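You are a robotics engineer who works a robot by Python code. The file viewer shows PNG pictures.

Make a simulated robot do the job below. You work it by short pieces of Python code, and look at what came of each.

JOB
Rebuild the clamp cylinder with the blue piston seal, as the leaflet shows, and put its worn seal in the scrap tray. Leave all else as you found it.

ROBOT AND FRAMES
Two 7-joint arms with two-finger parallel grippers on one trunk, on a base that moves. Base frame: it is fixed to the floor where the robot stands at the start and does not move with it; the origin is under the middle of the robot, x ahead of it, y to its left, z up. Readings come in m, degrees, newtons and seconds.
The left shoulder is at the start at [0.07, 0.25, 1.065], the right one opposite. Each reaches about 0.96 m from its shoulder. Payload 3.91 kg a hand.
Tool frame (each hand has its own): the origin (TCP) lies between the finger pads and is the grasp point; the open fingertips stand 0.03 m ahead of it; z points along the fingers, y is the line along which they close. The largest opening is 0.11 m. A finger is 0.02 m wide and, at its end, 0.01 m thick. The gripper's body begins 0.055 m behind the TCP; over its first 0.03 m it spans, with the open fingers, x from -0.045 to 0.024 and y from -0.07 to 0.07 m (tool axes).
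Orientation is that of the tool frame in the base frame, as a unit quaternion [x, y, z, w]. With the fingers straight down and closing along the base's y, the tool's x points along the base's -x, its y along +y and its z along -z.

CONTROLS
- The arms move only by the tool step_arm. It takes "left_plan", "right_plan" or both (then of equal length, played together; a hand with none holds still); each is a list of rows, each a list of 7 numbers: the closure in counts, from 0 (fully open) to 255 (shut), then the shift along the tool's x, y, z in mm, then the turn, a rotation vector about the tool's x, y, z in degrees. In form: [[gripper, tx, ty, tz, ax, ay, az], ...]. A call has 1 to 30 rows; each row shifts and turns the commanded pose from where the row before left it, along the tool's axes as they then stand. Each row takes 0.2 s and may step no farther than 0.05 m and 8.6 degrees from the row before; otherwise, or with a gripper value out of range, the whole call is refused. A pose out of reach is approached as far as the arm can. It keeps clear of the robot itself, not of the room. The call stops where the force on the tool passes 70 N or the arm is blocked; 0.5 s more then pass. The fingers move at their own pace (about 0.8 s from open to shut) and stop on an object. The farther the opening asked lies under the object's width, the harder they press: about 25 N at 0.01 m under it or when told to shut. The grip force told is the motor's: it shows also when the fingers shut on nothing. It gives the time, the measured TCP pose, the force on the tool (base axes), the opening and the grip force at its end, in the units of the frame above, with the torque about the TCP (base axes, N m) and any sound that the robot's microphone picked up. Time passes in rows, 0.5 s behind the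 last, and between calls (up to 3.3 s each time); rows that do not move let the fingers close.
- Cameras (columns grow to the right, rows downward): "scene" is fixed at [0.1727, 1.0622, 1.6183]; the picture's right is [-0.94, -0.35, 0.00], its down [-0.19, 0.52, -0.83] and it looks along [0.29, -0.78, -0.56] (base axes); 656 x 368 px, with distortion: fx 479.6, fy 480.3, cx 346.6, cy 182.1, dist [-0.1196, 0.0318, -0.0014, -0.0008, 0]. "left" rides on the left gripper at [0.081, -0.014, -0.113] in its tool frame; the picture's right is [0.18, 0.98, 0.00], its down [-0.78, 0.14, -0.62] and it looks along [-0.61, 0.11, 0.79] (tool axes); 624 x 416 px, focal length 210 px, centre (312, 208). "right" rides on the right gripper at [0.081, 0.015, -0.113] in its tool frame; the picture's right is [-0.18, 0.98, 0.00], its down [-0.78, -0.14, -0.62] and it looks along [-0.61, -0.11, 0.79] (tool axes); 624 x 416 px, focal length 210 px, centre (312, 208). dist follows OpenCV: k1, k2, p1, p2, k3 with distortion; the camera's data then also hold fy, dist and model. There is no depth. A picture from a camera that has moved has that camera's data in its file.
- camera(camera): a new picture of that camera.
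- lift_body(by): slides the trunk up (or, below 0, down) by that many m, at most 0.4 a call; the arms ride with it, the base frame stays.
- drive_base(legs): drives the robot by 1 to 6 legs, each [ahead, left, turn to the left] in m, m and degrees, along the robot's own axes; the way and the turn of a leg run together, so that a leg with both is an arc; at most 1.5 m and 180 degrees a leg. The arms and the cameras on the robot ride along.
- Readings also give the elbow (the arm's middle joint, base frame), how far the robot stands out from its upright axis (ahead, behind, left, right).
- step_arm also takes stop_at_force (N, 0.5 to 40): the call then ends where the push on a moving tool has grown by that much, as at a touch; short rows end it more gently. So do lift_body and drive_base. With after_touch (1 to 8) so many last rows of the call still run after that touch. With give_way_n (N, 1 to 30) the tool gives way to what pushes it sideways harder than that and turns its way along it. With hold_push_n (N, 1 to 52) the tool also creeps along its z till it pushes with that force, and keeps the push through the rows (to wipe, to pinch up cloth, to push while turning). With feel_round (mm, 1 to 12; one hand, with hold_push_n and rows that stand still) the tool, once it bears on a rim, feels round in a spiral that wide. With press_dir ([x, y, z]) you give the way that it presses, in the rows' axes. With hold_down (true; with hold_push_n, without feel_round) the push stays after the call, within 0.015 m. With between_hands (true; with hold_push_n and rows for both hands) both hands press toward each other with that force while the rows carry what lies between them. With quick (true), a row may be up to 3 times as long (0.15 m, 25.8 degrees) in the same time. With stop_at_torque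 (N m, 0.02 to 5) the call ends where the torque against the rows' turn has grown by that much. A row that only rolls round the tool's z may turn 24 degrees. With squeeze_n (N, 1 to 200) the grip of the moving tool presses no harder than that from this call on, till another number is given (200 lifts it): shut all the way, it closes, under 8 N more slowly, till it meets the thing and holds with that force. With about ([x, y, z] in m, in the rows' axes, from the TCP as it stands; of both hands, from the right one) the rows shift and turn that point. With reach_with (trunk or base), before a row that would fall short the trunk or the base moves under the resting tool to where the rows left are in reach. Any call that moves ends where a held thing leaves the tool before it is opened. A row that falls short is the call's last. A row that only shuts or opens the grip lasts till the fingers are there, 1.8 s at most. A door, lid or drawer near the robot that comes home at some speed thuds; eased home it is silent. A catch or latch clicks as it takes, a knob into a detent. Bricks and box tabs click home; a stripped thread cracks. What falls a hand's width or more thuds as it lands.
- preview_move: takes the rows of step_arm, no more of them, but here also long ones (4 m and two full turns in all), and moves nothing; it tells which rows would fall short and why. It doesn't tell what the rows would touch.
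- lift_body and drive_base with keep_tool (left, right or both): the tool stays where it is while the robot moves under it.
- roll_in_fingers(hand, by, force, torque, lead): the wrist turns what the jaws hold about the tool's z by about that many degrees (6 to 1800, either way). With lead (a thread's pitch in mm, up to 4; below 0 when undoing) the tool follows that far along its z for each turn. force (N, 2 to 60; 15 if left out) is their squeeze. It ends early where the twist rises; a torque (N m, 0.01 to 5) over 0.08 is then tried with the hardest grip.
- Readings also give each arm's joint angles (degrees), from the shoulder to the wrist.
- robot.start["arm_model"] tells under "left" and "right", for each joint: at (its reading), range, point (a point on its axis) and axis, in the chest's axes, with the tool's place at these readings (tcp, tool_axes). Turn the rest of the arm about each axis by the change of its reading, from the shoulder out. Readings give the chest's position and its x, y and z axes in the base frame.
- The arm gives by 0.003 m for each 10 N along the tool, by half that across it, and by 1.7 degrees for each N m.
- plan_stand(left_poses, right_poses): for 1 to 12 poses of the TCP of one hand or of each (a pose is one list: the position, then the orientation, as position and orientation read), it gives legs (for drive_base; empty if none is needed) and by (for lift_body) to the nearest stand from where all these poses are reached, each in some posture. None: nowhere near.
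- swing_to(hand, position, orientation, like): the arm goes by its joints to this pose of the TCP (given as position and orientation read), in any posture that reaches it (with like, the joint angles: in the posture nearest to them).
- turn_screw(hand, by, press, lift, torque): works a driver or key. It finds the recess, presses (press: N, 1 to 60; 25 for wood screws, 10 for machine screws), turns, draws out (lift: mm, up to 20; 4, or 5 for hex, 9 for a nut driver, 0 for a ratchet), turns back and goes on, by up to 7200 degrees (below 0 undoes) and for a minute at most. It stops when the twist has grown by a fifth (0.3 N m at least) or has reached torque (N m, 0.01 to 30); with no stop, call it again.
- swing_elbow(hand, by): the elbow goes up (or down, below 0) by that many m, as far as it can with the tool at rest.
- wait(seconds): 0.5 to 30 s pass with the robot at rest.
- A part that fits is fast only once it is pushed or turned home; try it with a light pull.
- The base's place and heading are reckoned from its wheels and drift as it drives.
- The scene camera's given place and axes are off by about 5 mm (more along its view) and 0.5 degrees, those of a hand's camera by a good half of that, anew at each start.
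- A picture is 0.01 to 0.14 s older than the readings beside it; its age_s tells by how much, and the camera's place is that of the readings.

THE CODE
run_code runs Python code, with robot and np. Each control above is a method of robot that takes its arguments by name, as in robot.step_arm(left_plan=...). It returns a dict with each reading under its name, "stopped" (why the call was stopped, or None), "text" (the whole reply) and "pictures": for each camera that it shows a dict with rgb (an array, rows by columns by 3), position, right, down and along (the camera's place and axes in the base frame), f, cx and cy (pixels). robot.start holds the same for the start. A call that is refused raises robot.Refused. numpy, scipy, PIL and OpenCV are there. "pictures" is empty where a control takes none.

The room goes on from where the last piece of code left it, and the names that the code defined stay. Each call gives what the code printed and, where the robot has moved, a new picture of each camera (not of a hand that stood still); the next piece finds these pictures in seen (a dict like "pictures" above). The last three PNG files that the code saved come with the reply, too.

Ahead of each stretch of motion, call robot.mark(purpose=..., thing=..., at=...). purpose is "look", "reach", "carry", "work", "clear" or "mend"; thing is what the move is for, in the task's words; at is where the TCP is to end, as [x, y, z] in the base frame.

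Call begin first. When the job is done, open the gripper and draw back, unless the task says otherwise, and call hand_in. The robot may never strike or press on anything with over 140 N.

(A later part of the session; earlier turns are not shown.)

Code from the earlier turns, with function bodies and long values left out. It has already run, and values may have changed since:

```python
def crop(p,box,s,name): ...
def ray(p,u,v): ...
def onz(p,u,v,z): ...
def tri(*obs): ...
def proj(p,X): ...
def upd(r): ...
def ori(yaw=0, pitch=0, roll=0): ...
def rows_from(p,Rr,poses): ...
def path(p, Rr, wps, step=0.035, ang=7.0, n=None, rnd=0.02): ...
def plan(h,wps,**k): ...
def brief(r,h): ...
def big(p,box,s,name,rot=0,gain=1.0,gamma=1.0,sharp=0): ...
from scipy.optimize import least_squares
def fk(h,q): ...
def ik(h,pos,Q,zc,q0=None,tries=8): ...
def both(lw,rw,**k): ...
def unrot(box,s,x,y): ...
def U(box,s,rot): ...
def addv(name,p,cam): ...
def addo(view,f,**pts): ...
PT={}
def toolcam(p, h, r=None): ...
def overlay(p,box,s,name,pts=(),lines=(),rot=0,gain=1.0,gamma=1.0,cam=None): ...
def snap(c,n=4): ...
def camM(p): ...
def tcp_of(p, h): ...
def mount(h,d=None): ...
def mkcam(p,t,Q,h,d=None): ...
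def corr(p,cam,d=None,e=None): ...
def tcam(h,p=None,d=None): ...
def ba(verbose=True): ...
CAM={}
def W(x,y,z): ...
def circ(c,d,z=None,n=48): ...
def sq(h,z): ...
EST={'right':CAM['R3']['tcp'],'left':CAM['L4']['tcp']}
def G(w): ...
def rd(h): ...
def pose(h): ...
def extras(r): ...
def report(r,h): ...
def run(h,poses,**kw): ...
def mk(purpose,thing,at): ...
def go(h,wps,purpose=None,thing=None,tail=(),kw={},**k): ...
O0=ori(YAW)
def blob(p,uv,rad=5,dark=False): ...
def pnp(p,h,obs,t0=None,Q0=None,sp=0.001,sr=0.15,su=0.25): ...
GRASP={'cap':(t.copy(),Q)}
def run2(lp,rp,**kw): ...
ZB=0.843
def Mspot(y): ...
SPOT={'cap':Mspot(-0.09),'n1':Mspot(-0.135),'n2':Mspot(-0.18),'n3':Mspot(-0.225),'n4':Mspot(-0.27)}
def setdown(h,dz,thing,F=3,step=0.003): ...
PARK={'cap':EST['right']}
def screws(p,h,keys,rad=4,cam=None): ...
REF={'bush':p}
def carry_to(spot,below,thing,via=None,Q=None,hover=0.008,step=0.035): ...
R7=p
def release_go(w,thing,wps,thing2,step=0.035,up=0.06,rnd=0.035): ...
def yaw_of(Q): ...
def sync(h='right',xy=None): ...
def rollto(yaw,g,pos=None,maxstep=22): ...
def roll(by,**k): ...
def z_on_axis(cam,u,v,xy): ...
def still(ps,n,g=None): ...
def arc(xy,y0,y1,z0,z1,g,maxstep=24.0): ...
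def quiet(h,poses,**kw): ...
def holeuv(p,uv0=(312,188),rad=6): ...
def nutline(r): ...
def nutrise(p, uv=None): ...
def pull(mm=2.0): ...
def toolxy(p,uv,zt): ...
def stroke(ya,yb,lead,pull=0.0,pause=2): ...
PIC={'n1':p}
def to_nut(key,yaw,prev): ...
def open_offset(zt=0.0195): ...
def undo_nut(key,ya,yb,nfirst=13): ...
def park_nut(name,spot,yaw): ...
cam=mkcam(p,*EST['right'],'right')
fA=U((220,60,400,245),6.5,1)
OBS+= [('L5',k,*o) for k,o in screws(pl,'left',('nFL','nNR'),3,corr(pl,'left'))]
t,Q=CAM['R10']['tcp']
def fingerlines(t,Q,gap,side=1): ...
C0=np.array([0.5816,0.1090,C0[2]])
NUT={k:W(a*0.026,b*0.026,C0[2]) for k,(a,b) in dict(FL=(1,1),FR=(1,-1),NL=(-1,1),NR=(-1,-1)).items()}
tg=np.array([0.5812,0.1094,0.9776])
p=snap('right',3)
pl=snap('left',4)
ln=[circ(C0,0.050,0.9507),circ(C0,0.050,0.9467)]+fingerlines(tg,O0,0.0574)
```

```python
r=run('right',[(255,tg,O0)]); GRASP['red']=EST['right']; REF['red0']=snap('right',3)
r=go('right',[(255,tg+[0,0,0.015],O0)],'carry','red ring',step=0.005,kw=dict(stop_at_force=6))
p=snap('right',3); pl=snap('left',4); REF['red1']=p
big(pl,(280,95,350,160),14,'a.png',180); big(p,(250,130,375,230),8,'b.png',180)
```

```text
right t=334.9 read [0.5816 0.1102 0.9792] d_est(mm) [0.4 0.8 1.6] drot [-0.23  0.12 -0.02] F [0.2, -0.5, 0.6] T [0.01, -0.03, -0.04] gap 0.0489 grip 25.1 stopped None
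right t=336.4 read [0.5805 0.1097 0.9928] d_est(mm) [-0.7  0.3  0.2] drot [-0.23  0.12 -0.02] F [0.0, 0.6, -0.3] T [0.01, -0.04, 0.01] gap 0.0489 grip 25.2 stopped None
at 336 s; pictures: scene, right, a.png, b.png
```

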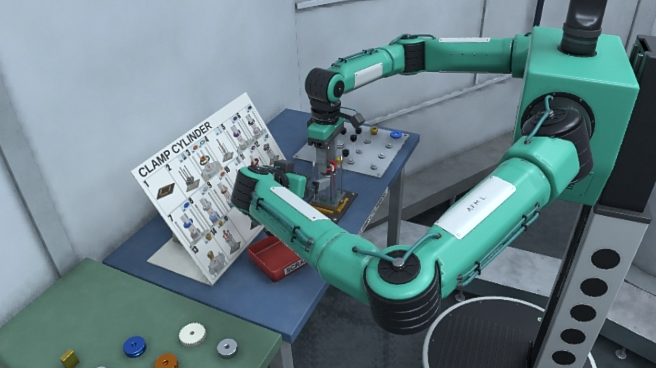

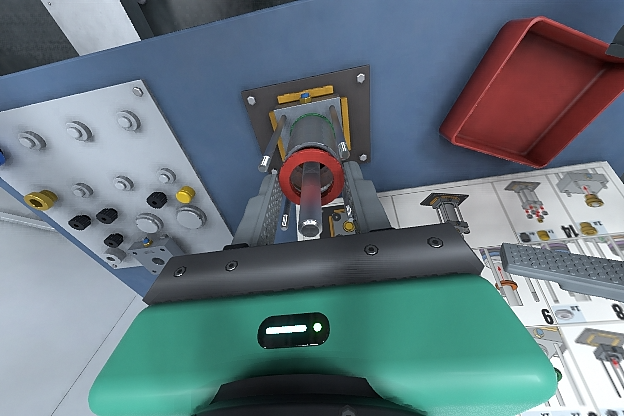

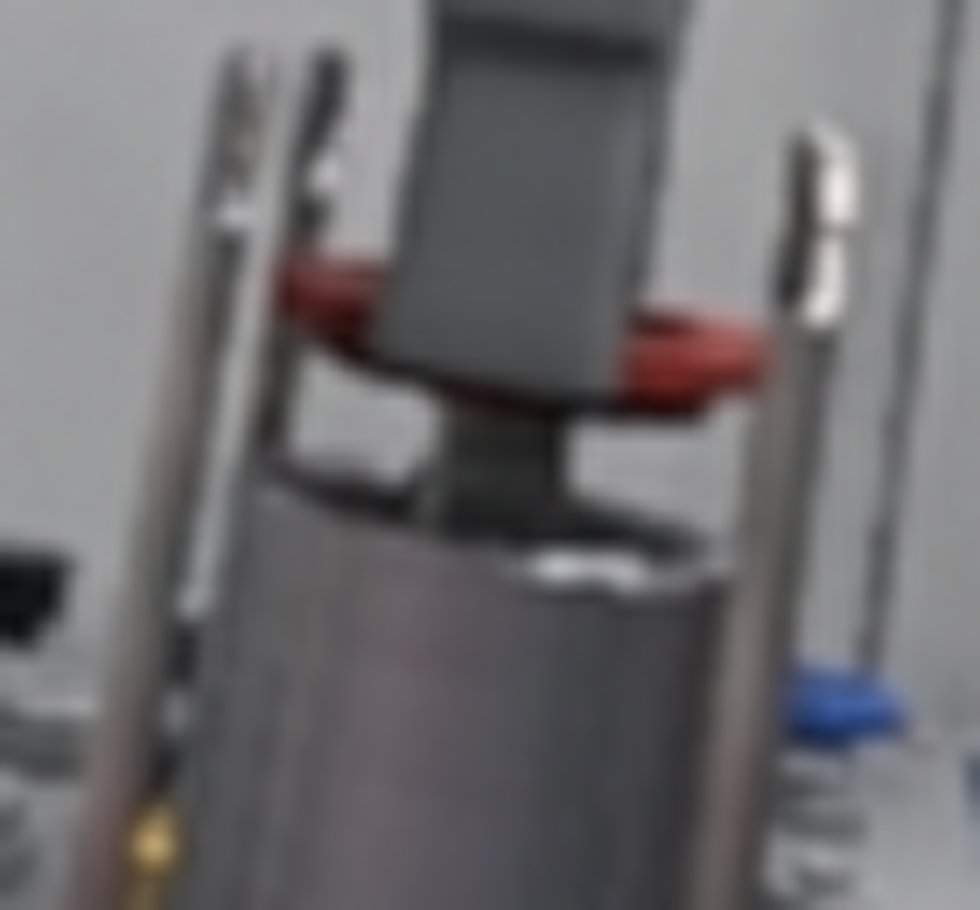

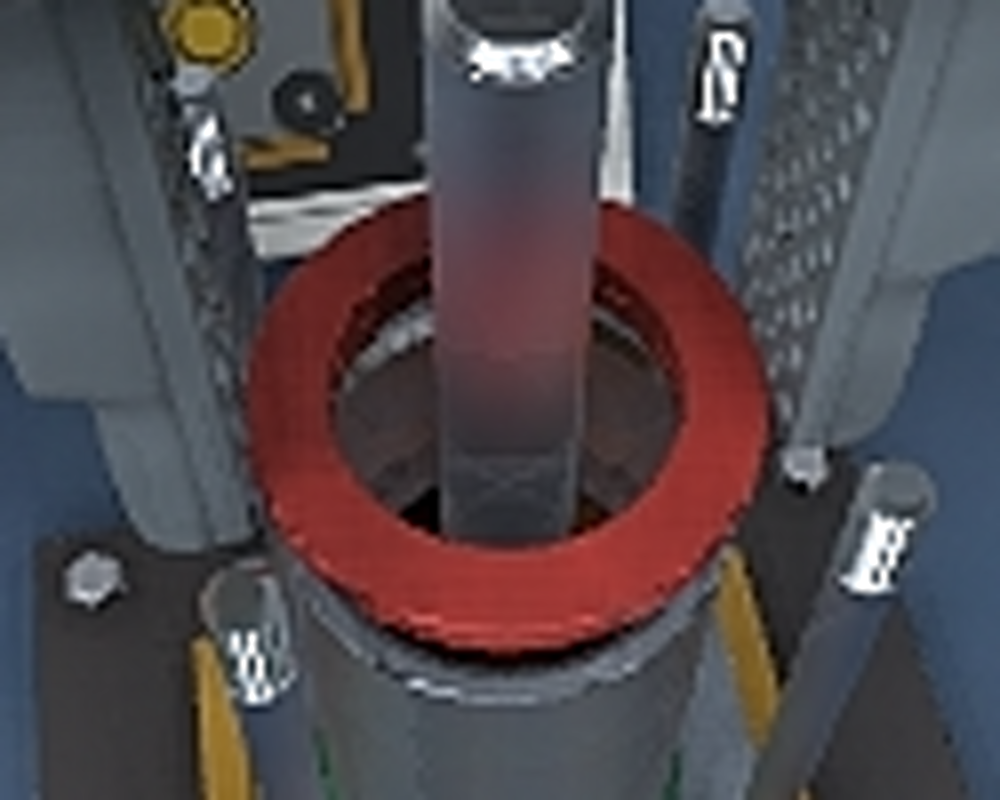

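```python
SPOT['red']=np.r_[PT['C2'][:2],0.849]; print(SPOT['red'])
r=carry_to(SPOT['red'],0.0335,'red ring',via=[(255,W(0,0,1.08),O0),(255,np.array([0.62,-0.02,1.08]),O0)],hover=0.016,step=0.032)
p=snap('right',3); cam=mkcam(p,*EST['right'],'right')
overlay(p,(230,110,400,245),7,'a.png',[PT['B2'],PT['C1']],[circ(PT['C2'],0.030)],180,cam=cam)
```

```text
[ 0.6656 -0.1857  0.849 ]
right t=340.8 read [ 0.6637 -0.1867  0.8999] d_est(mm) [-1.9 -1.   1.4] drot [-0.23  0.12 -0.02] F [0.0, -0.2, -0.3] T [-0.03, 0.04, -0.01] gap 0.0489 grip 25.1 stopped None
at 341 s; pictures: scene, right, a.png
```

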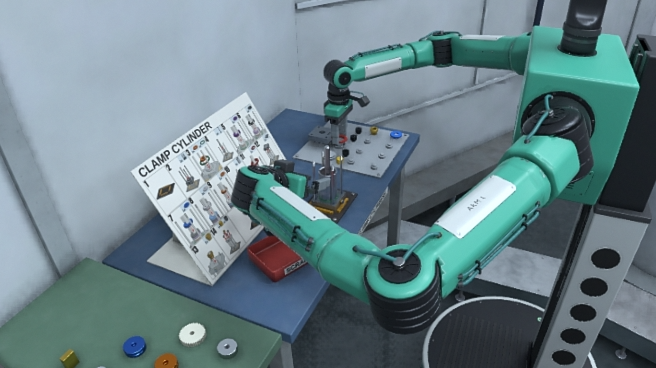

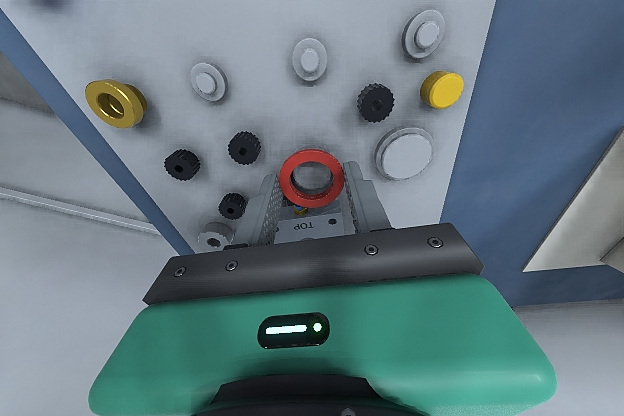

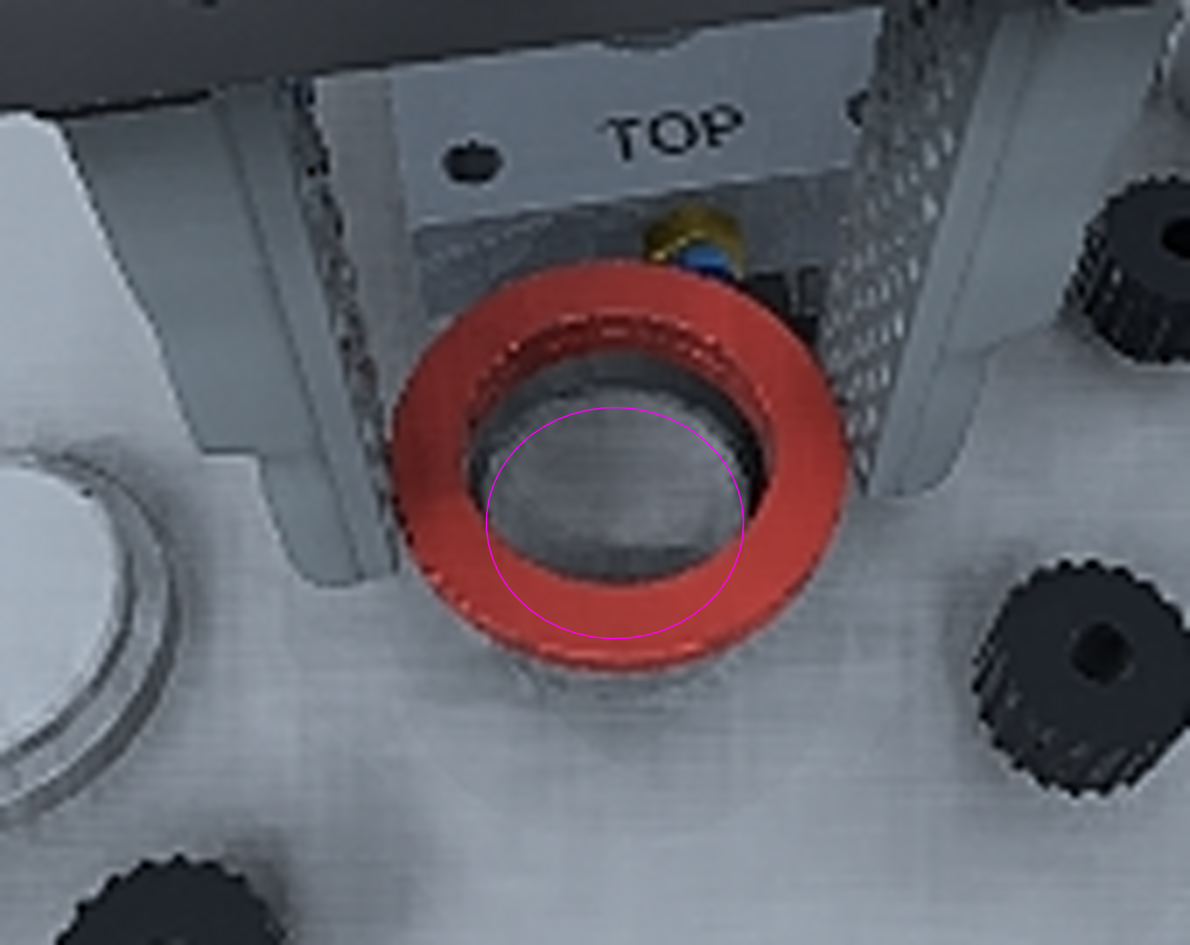

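```python
def edgefit(p,cam,c,d,z,arcs=((0,360),),search=2.5,fixd=False,n=72,sign=None,chan=None,show=None):
    # fit centre (and diameter) of a horizontal circle to picture edges
    from scipy.ndimage import map_coordinates,gaussian_filter
    img=p['rgb'].astype(float); img=img if chan is None else (img@np.array(chan,float))[...,None]
    img=gaussian_filter(img,(0.5,0.5,0)); c=np.array(c[:2],float)
    A=np.radians(np.concatenate([np.arange(a,b,360/n) for a,b in arcs])); e=np.stack([np.cos(A),np.sin(A)],1)
    for it in range(4):
        X=np.c_[c+e*d/2,np.full(len(A),z)]; u=proj(cam,X); u2=proj(cam,X+np.c_[e,np.zeros(len(A))]*1e-3); nrm=u2-u; sc=np.linalg.norm(nrm,axis=1); nrm/=sc[:,None]
        s=np.arange(-search-.5,search+.51,0.1); Q=u[:,None]+s[None,:,None]*nrm[:,None]
        v=np.stack([map_coordinates(img[...,k],[Q[...,1],Q[...,0]],order=3,mode='nearest') for k in range(img.shape[2])],-1)
        g=v[:,10:]-v[:,:-10]; g=np.linalg.norm(g,axis=-1) if sign is None else np.clip(sign*g.mean(-1),0,None); ss=s[5:-5]
        k=g.argmax(1); w=np.minimum(g.max(1),np.median(g.max(1)))*((k>0)&(k<len(ss)-1)); off=ss[k]/sc*1e-3
        J=np.c_[e] if fixd else np.c_[e,np.full(len(A),.5)]; w=w/w.max()
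        o=least_squares(lambda x:w*(J@x-off)*1e3,np.zeros(J.shape[1]),loss='cauchy',f_scale=0.25,x_scale=1e-3)
        c=c+o.x[:2]; d=d+(0 if fixd else o.x[2]); search=max(1.2,search*0.7)
    return c,d,float(np.median(abs(J@o.x-off))*1e3)
cam=corr(p,'right')
obs=[]
for k,d in (('B1',0.012),('B2',0.012),('B3',0.012),('C1',0.04)):
    c,dd,e=edgefit(p,cam,PT[k],d,PT[k][2]); print(k,c-PT[k][:2],dd,e); obs.append((k,proj(cam,np.r_[c,PT[k][2]])[0]))
tq=pnp(p,'right',obs,*tcp_of(p,'right')); print(tq[0])
print('C2',edgefit(PIC['head'],corr(PIC['head'],'right'),PT['C2'],0.030,PT['C2'][2]))
tc=tcam('right',p)
for nm,q in (('now',p),('seated',REF['red0'])):
  for z in (0.0265,0.0275):
    print(nm,z,edgefit(q,tc,(0,0),0.0495,z,arcs=((-60,60),(115,160),(200,245)),chan=(1,-.5,-.5)),edgefit(q,tc,(0,0),0.0335,z,arcs=((-80,80),),chan=(1,-.5,-.5),fixd=True))
```

```text
B1 [ 0.0004 -0.0007] 0.011453584680808355 0.22139760484734308
B2 [ 0.0003 -0.0013] 0.011253373291255593 0.2033073385628606
B3 [ 0.0007 -0.0018] 0.011543841966065402 0.11813168436945515
C1 [0.0015 0.0001] 0.03752631628267198 0.13714023989252103
pnp d(mm) [-0.4   1.04 -1.61] drot [-0.02  0.11 -0.12] sd [0.15 0.18 0.28] res [ 0.2 -0.1  0.2  0.3 -0.  -0.1 -0.7 -0.2]
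[ 0.6642 -0.1855  0.8984]
C2 (array([ 0.6654, -0.1868]), np.float64(0.030571891576748726), 0.09837803769035959)
now 0.0265 (array([ 0.001 , -0.0001]), np.float64(0.04961123646319472), 0.08922780501704627) (array([ 0.0002, -0.0001]), 0.0335, 0.03619010248474676)
now 0.0275 (array([ 0.0004, -0.0003]), np.float64(0.04997447991753308), 0.09746749291557188) (array([-0.0002, -0.0003]), 0.0335, 0.06912637970071797)
seated 0.0265 (array([ 0.0011, -0.0001]), np.float64(0.04971651136257941), 0.10828102709573623) (array([ 0.0002, -0.0001]), 0.0335, 0.0711387052021643)
seated 0.0275 (array([ 0.0005, -0.0002]), np.float64(0.05007609958246781), 0.10378487625443346) (array([-0.0002, -0.0003]), 0.0335, 0.007965525883453542)
at 341 s; pictures: none, as the robot has not moved
```

```python
EST['right']=(tq[0],O0)
tg=np.array([0.6657,-0.1858,0.892])
mk('carry','red ring',[0.6657,-0.1858,0.8825])
r=go('right',[(255,tg,O0),(255,tg-[0,0,0.015],O0)],step=0.003,rnd=0,kw=dict(stop_at_force=3))
if r['stopped']: EST['right']=(np.r_[tg[:2],rd('right')[0][2]],O0)
PARK['red']=EST['right']; print(EST['right'][0])
PIC['red']=p=snap('right',3); big(p,(230,110,400,245),7,'a.png',180)
```

```text
right t=342.8 read [ 0.6662 -0.1844  0.8869] d_est(mm) [0.5 1.4 9.9] drot [-0.23  0.12 -0.02] F [1.3, -0.1, -1.0] T [0.02, 0.03, -0.05] gap 0.0489 grip 24.9 stopped stopped in row 7 (right hand): the force on the tool changed by as much as was asked; the commanded pose now lies on the row's line, as far along as the tool got
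  >> ["stopped in row 7 (right hand): the force on the tool changed by as much as was asked; the commanded pose now lies on the row's line, as far along as the tool got"]
[ 0.6657 -0.1858  0.8869]
at 343 s; pictures: scene, right, a.png
```

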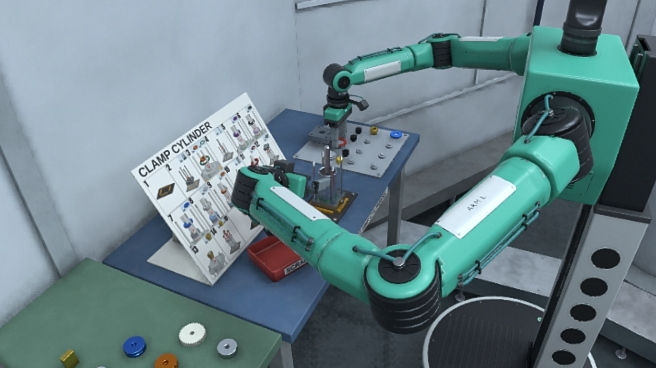

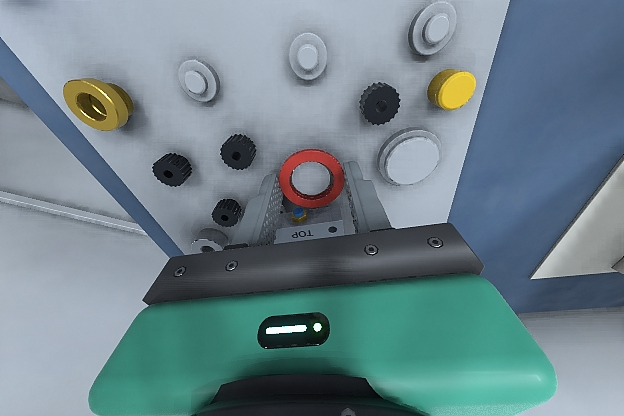

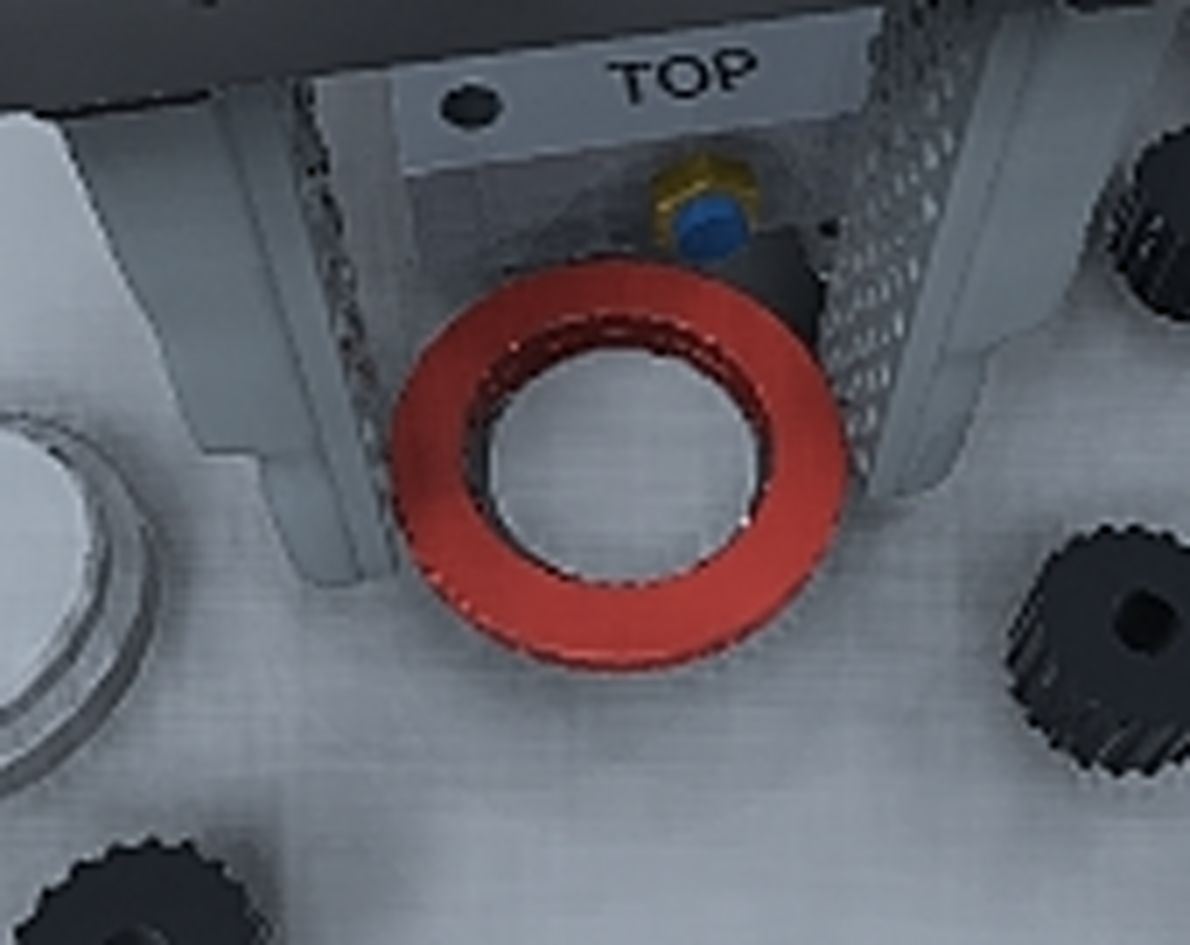

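```python
def pegobs(p,keys,cam=None):
    cam=cam or corr(p,'right'); obs=[]
    for k in keys:
        d={'C1':0.0375,'C2':0.0306}.get(k,0.0114)
        c,dd,e=edgefit(p,cam,PT[k],d,PT[k][2],fixd=False); obs.append((k,proj(cam,np.r_[c,PT[k][2]])[0]))
        if abs(dd-d)>0.001 or e>0.3: print('doubt',k,dd,e); obs.pop()
    return obs
obs=pegobs(p,('B1','B2','B3','C1')); tq=pnp(p,'right',obs,*tcp_of(p,'right')); print(tq[0])
cam=mkcam(p,*tq,'right')
overlay(p,(360,100,470,210),9,'a.png',(),[circ(PT['C1'],0.0375),circ(PT['C1'],0.045,0.8495),circ(PT['C1'],0.045,0.8435)],180,cam=cam)
cam7=CAM['R7']
overlay(R7,(430,100,624,240),6,'b.png',(),[circ(PT[k],d,z) for k in ('B1','B2') for d,z in ((0.0114,0.8540),(0.022,0.8495),(0.022,0.8435))],180,cam=cam7)
```

```text
pnp d(mm) [-0.21 -0.19  0.11] drot [0.03 0.16 0.02] sd [0.13 0.16 0.27] res [ 0.3 -0.4  0.   1.1  0.  -0.1 -1.9 -0.1]
[ 0.6661 -0.1849  0.8869]
at 343 s; pictures: a.png, b.png
```

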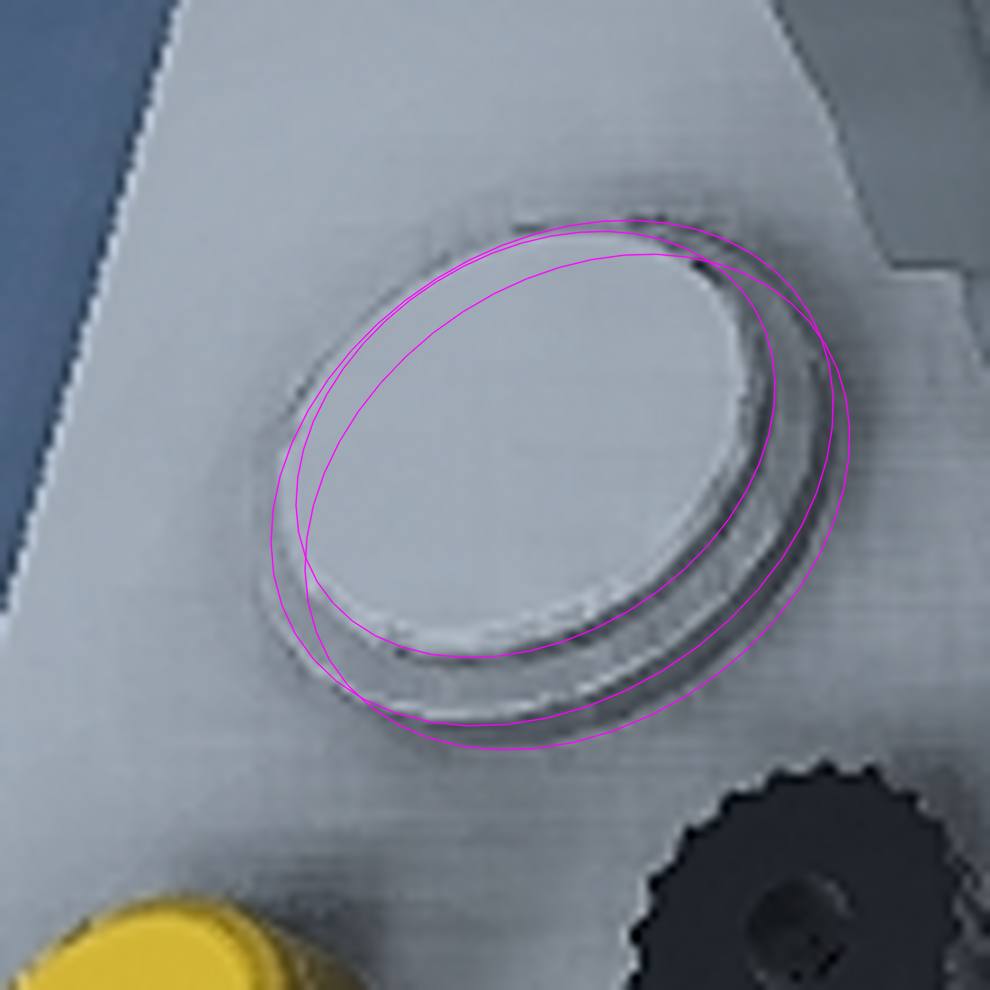

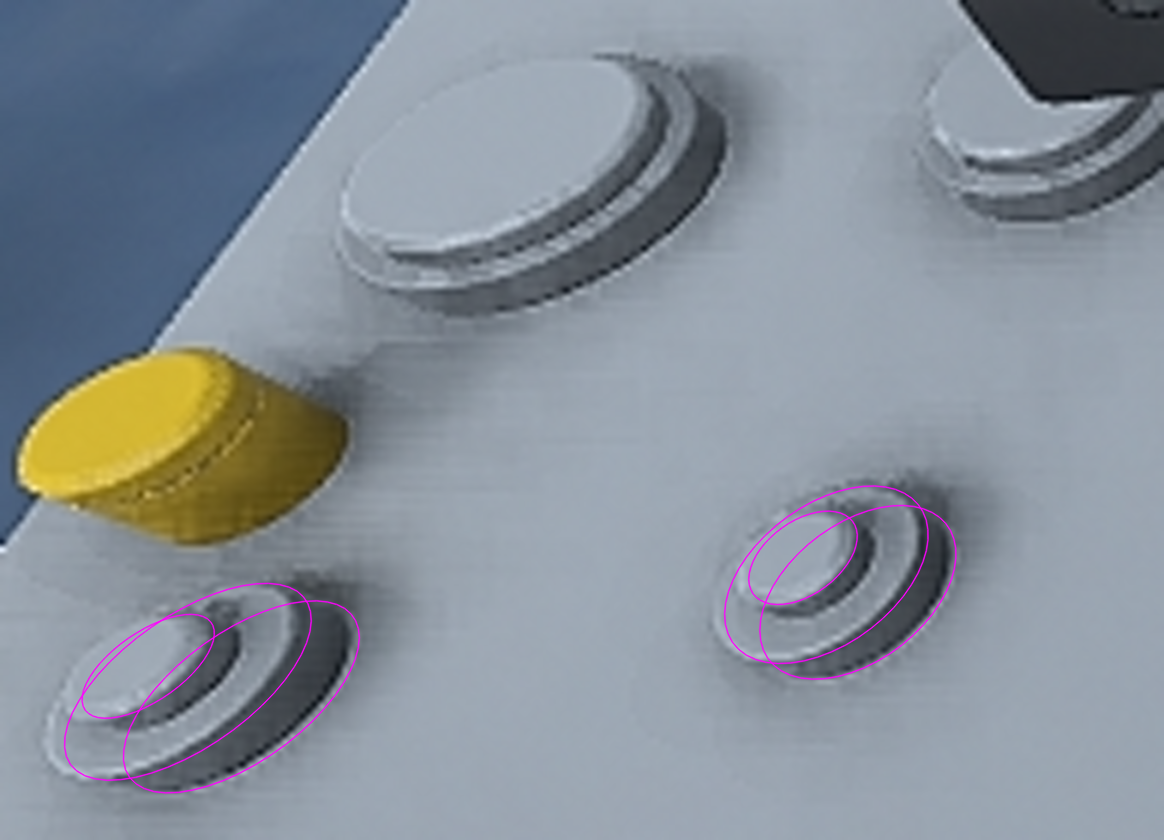

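```python
EST['right']=(tq[0],O0); PARK['red']=EST['right']
CT=np.array([0.5812,0.1094])
r=release_go(0.059,'red ring',[(G(0.059),np.array([0.61,-0.01,1.068]),O0),(G(0.059),np.r_[CT,1.068],O0),(G(0.059),np.r_[CT,0.984],O0)],'tube',rnd=0.03)
p=snap('right',4); cam=mkcam(p,*EST['right'],'right')
def nestobs(p,cam=None,keys=('nNR','nFR','nNL','nFL')): return screws(p,'right',keys,4.5,cam)
obs=nestobs(p); tq=pnp(p,'right',obs); cam=mkcam(p,*tq,'right')
print(edgefit(p,cam,CT,0.05,0.9467,arcs=((-60,60),(110,250))))
ln=[circ(CT,0.050,0.9467),circ(CT,0.044,0.9467)]
overlay(p,(240,90,390,245),7,'a.png',[PT[k] for k in ('tFL','tFR','tNL','tNR')],ln,180,cam=cam,gamma=0.7)
```

```text
right t=343.5 read [ 0.6664 -0.1853  0.8869] d_est(mm) [ 0.3 -0.4  0. ] drot [-0.46  0.01 -0.02] F [-1.2, 0.2, 0.1] T [-0.03, -0.04, 0.01] gap 0.0591 grip 0.0 stopped None
right t=347.0 read [0.5809 0.1091 0.9844] d_est(mm) [-0.3 -0.3  0.4] drot [0.01 0.23 0.09] F [0.0, -0.4, -0.3] T [0.01, 0.02, 0.0] gap 0.0591 grip 0.1 stopped None
Traceback (most recent call last):
  File "code62", line 7, in <module>
    obs=nestobs(p); tq=pnp(p,'right',obs); cam=mkcam(p,*tq,'right')
  File "code62", line 6, in nestobs
    def nestobs(p,cam=None,keys=('nNR','nFR','nNL','nFL')): return screws(p,'right',keys,4.5,cam)
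                                                                   ~~~~~~^^^^^^^^^^^^^^^^^^^^^^^^
  File "code29", line 6, in screws
    uv=proj(cam,PT[k])[0]; b=blob(p,uv,rad)
                             ~~~~^^^^^^^^^^
  File "code21", line 7, in blob
    a=g[yy,xx]*(-1 if dark else 1); m=(xx-u)**2+(yy-v)**2<=rad*rad
      ~^^^^^^^
IndexError: arrays used as indices must be of integer (or boolean) type
at 347 s; pictures: scene, right
```

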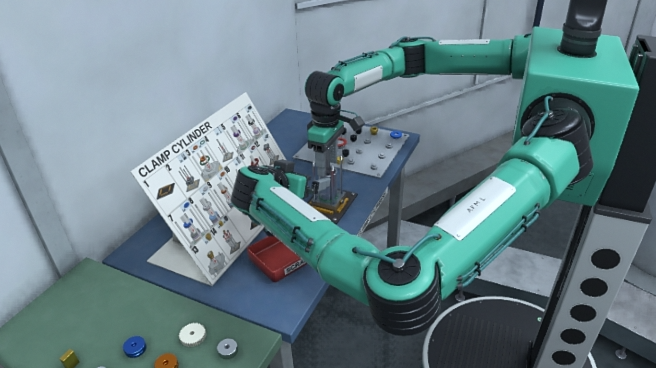

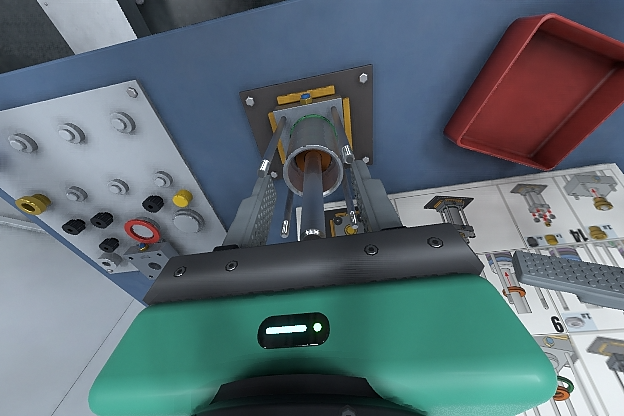

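```python
def nestobs(p,cam=None,keys=('nNR','nNL','nFL')): return screws(p,'right',keys,5,cam)
obs=nestobs(p); tq=pnp(p,'right',obs); cam=mkcam(p,*tq,'right')
print(edgefit(p,cam,CT,0.05,0.9467,arcs=((-65,-25),(25,65),(110,250))))
ln=[circ(CT,0.050,0.9467),circ(CT,0.044,0.9467)]
overlay(p,(240,90,390,245),7,'a.png',[PT[k] for k in ('tFL','tFR','tNL','tNR')],ln,180,cam=cam,gamma=0.7)
```

```text
pnp d(mm) [ 0.61 -0.74 -0.77] drot [-0.09  0.02  0.12] sd [0.37 0.4  0.53] res [-0.   0.2  0.1  0.1 -0.1 -0.3]
(array([0.5806, 0.1098]), np.float64(0.04724722894136165), 0.1407172681145347)
at 347 s; pictures: a.png
```

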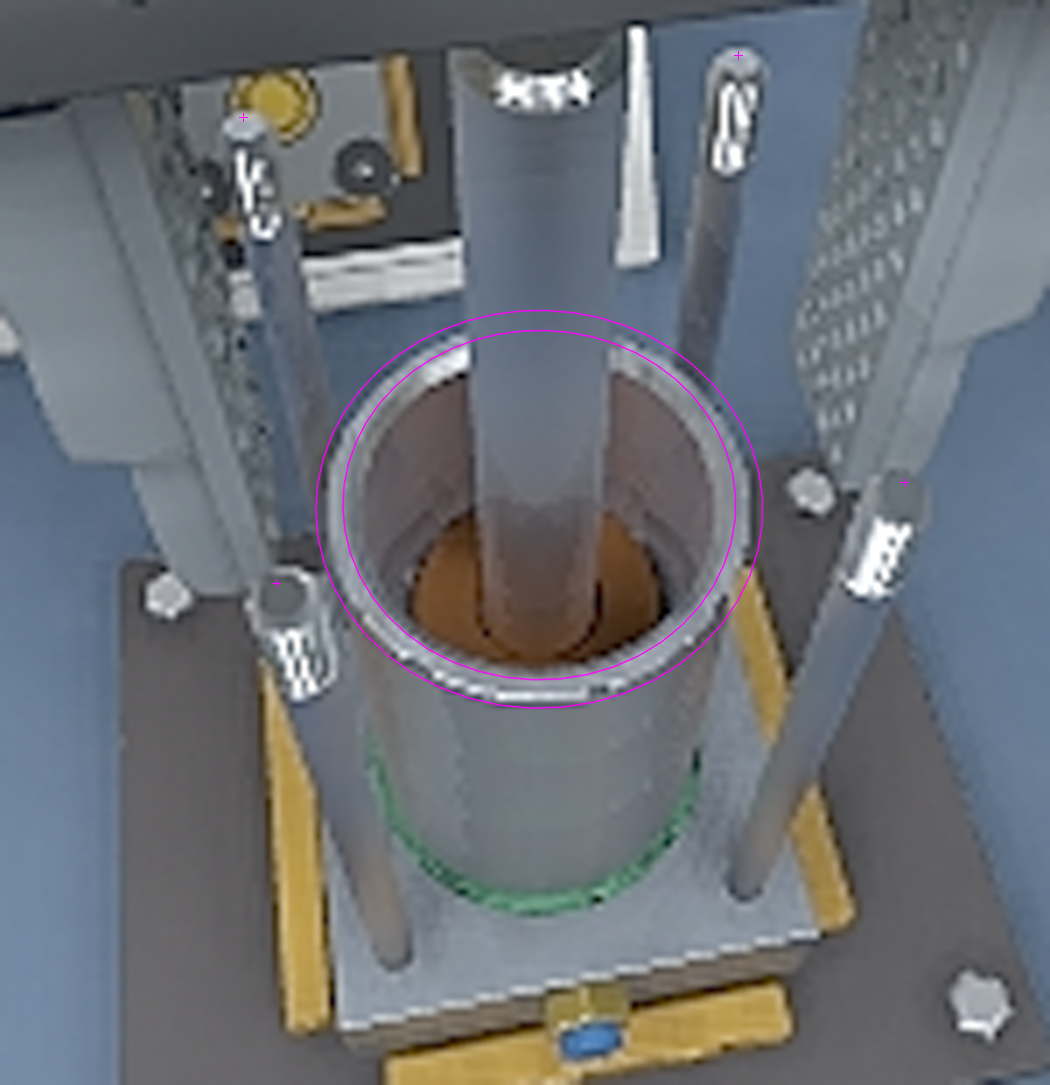

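```python
EST['right']=(tq[0],O0); PIC['tube_hover']=p
tg=np.array([0.5808,0.1096,0.9685])
r=go('right',[(G(0.059),tg,O0)],'reach','tube',step=0.006,tail=[255])
GRASP['tube']=EST['right']; REF['tube0']=snap('right',3); LT0=snap('left',3)
r=go('right',[(255,tg+[0,0,0.052],O0)],'carry','tube',step=0.005,kw=dict(stop_at_force=6))
p=snap('right',3); pl=snap('left',4); REF['tube1']=p
big(pl,(270,10,380,190),7,'a.png',180); big(p,(240,90,390,245),7,'b.png',180)
```

```text
right t=349.1 read [0.5812 0.1108 0.9694] d_est(mm) [0.4 1.2 0.9] drot [-0.11  0.    0.09] F [-0.3, 0.0, 0.7] T [-0.03, 0.03, 0.03] gap 0.0475 grip 24.5 stopped None
right t=352.0 read [0.5828 0.1104 1.0209] d_est(mm) [2.  0.8 0.4] drot [-0.11  0.12  0.09] F [1.4, -0.5, -0.8] T [0.0, 0.01, -0.02] gap 0.0475 grip 24.6 stopped None
at 352 s; pictures: scene, right, a.png, b.png
```

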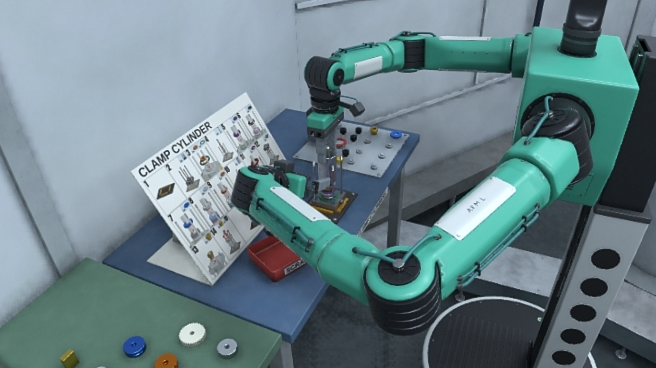

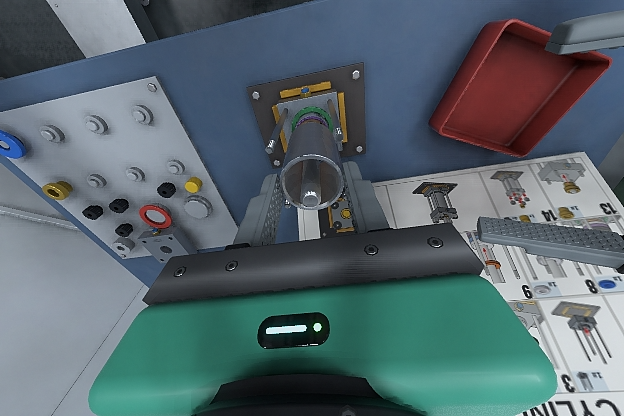

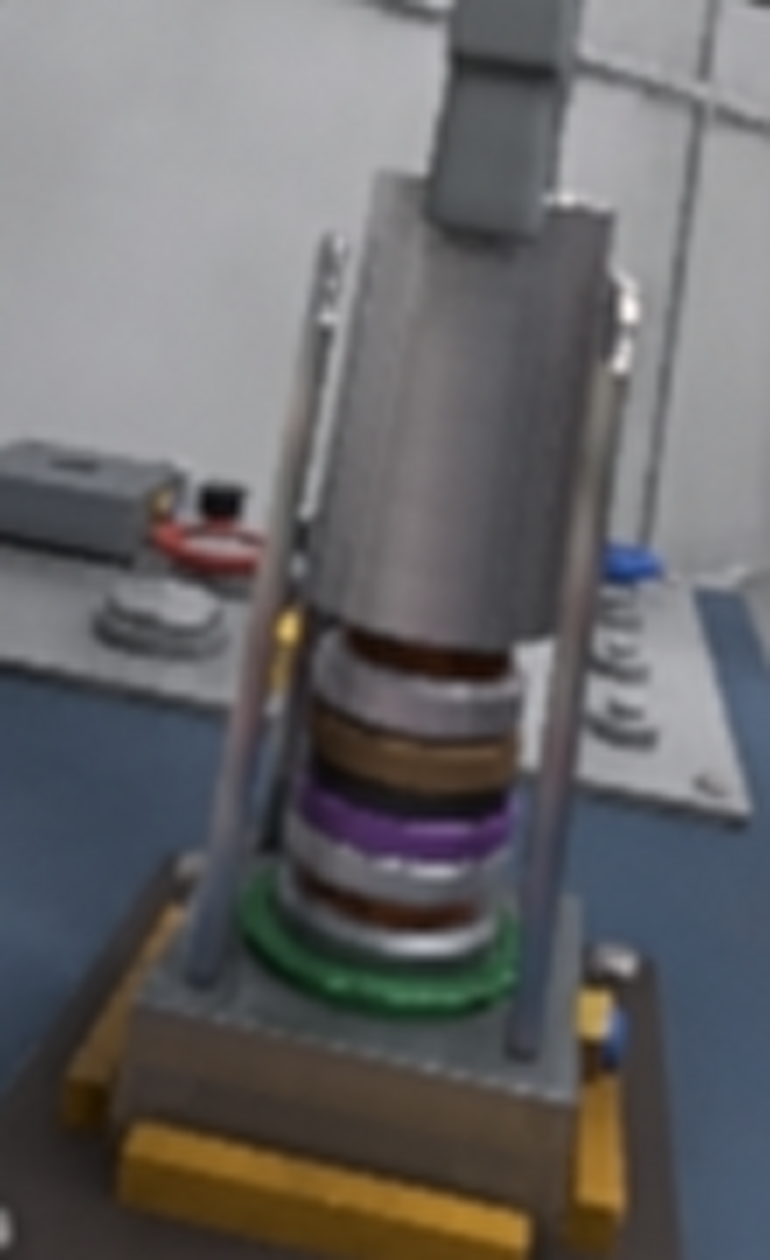

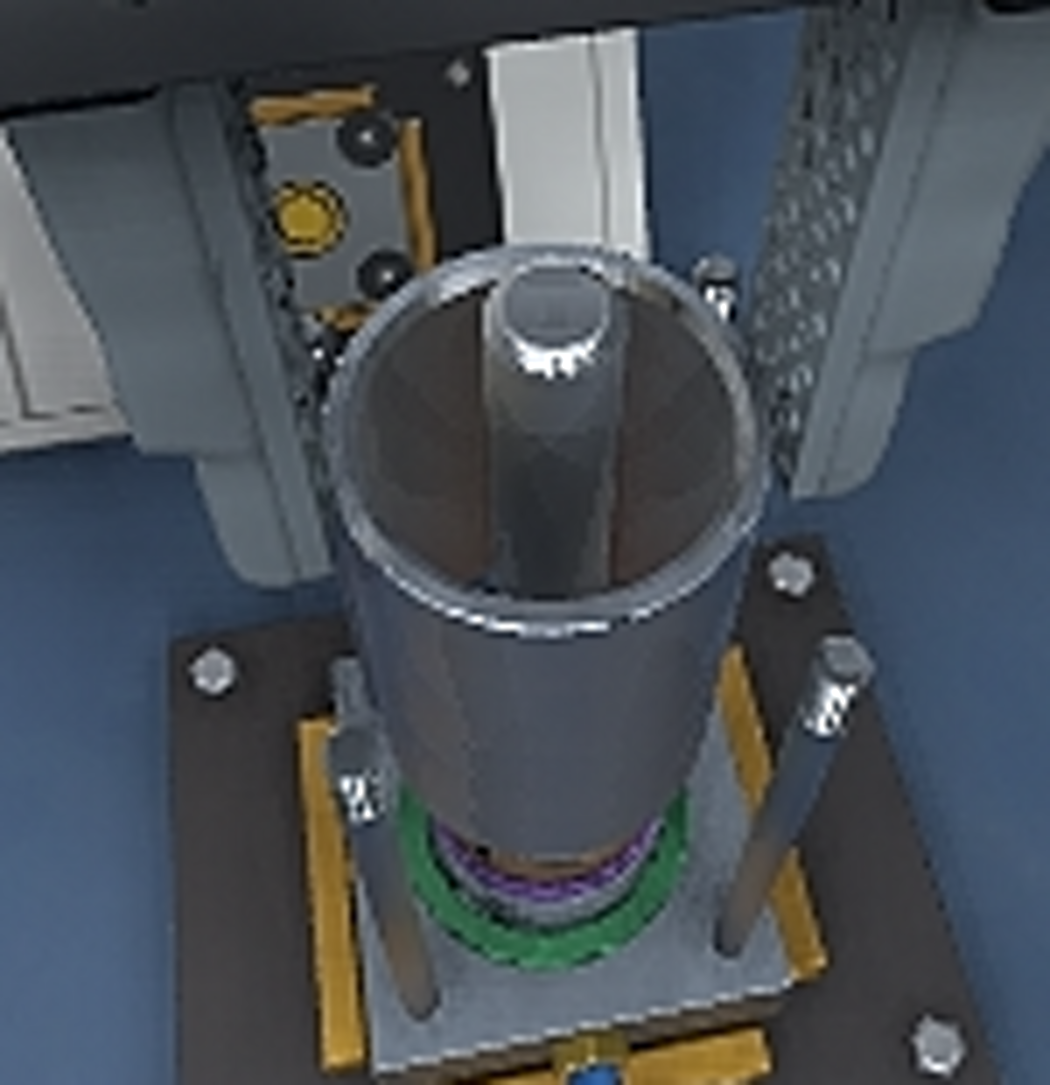

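```python
LT1=pl
SPOT['tube']=np.array([0.738,-0.113,ZB])
t,Q=EST['right']
mk('carry','tube',SPOT['tube']+[0,0,0.0995])
wps=[(255,np.r_[t[:2],1.155],O0),(255,np.array([0.66,-0.02,1.14]),O0),(255,SPOT['tube']+[0,0.0,0.0995+0.09],O0),(255,SPOT['tube']+[0,0,0.0995+0.009],O0)]
r=go('right',wps,step=0.028,rnd=0.025)
r=setdown('right',0.016,'tube',F=4); PARK['tube']=EST['right']; print(EST['right'][0])
PIC['tube']=p=snap('right',3); LS=pl=snap('left',8)
big(p,(220,60,400,245),6,'a.png',180); big(pl,(275,20,365,170),9,'b.png',180,sharp=0.5)
```

```text
right t=356.6 read [ 0.737  -0.1112  0.9514] d_est(mm) [-1.   1.8 -0.1] drot [-0.11  0.12  0.09] F [-0.3, -0.6, -1.2] T [0.03, 0.02, 0.0] gap 0.0475 grip 25.2 stopped None
right t=358.3 read [ 0.7388 -0.1133  0.9437] d_est(mm) [ 0.8 -0.3  8.2] drot [-0.11  0.    0.09] F [-0.3, 0.0, -1.0] T [0.04, -0.02, 0.0] gap 0.0475 grip 24.8 stopped stopped in row 6 (right hand): the force on the tool changed by as much as was asked; the commanded pose now lies on the row's line, as far along as the tool got
  >> ["stopped in row 6 (right hand): the force on the tool changed by as much as was asked; the commanded pose now lies on the row's line, as far along as the tool got"]
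[ 0.738  -0.113   0.9437]
at 358 s; pictures: scene, right, a.png, b.png
```

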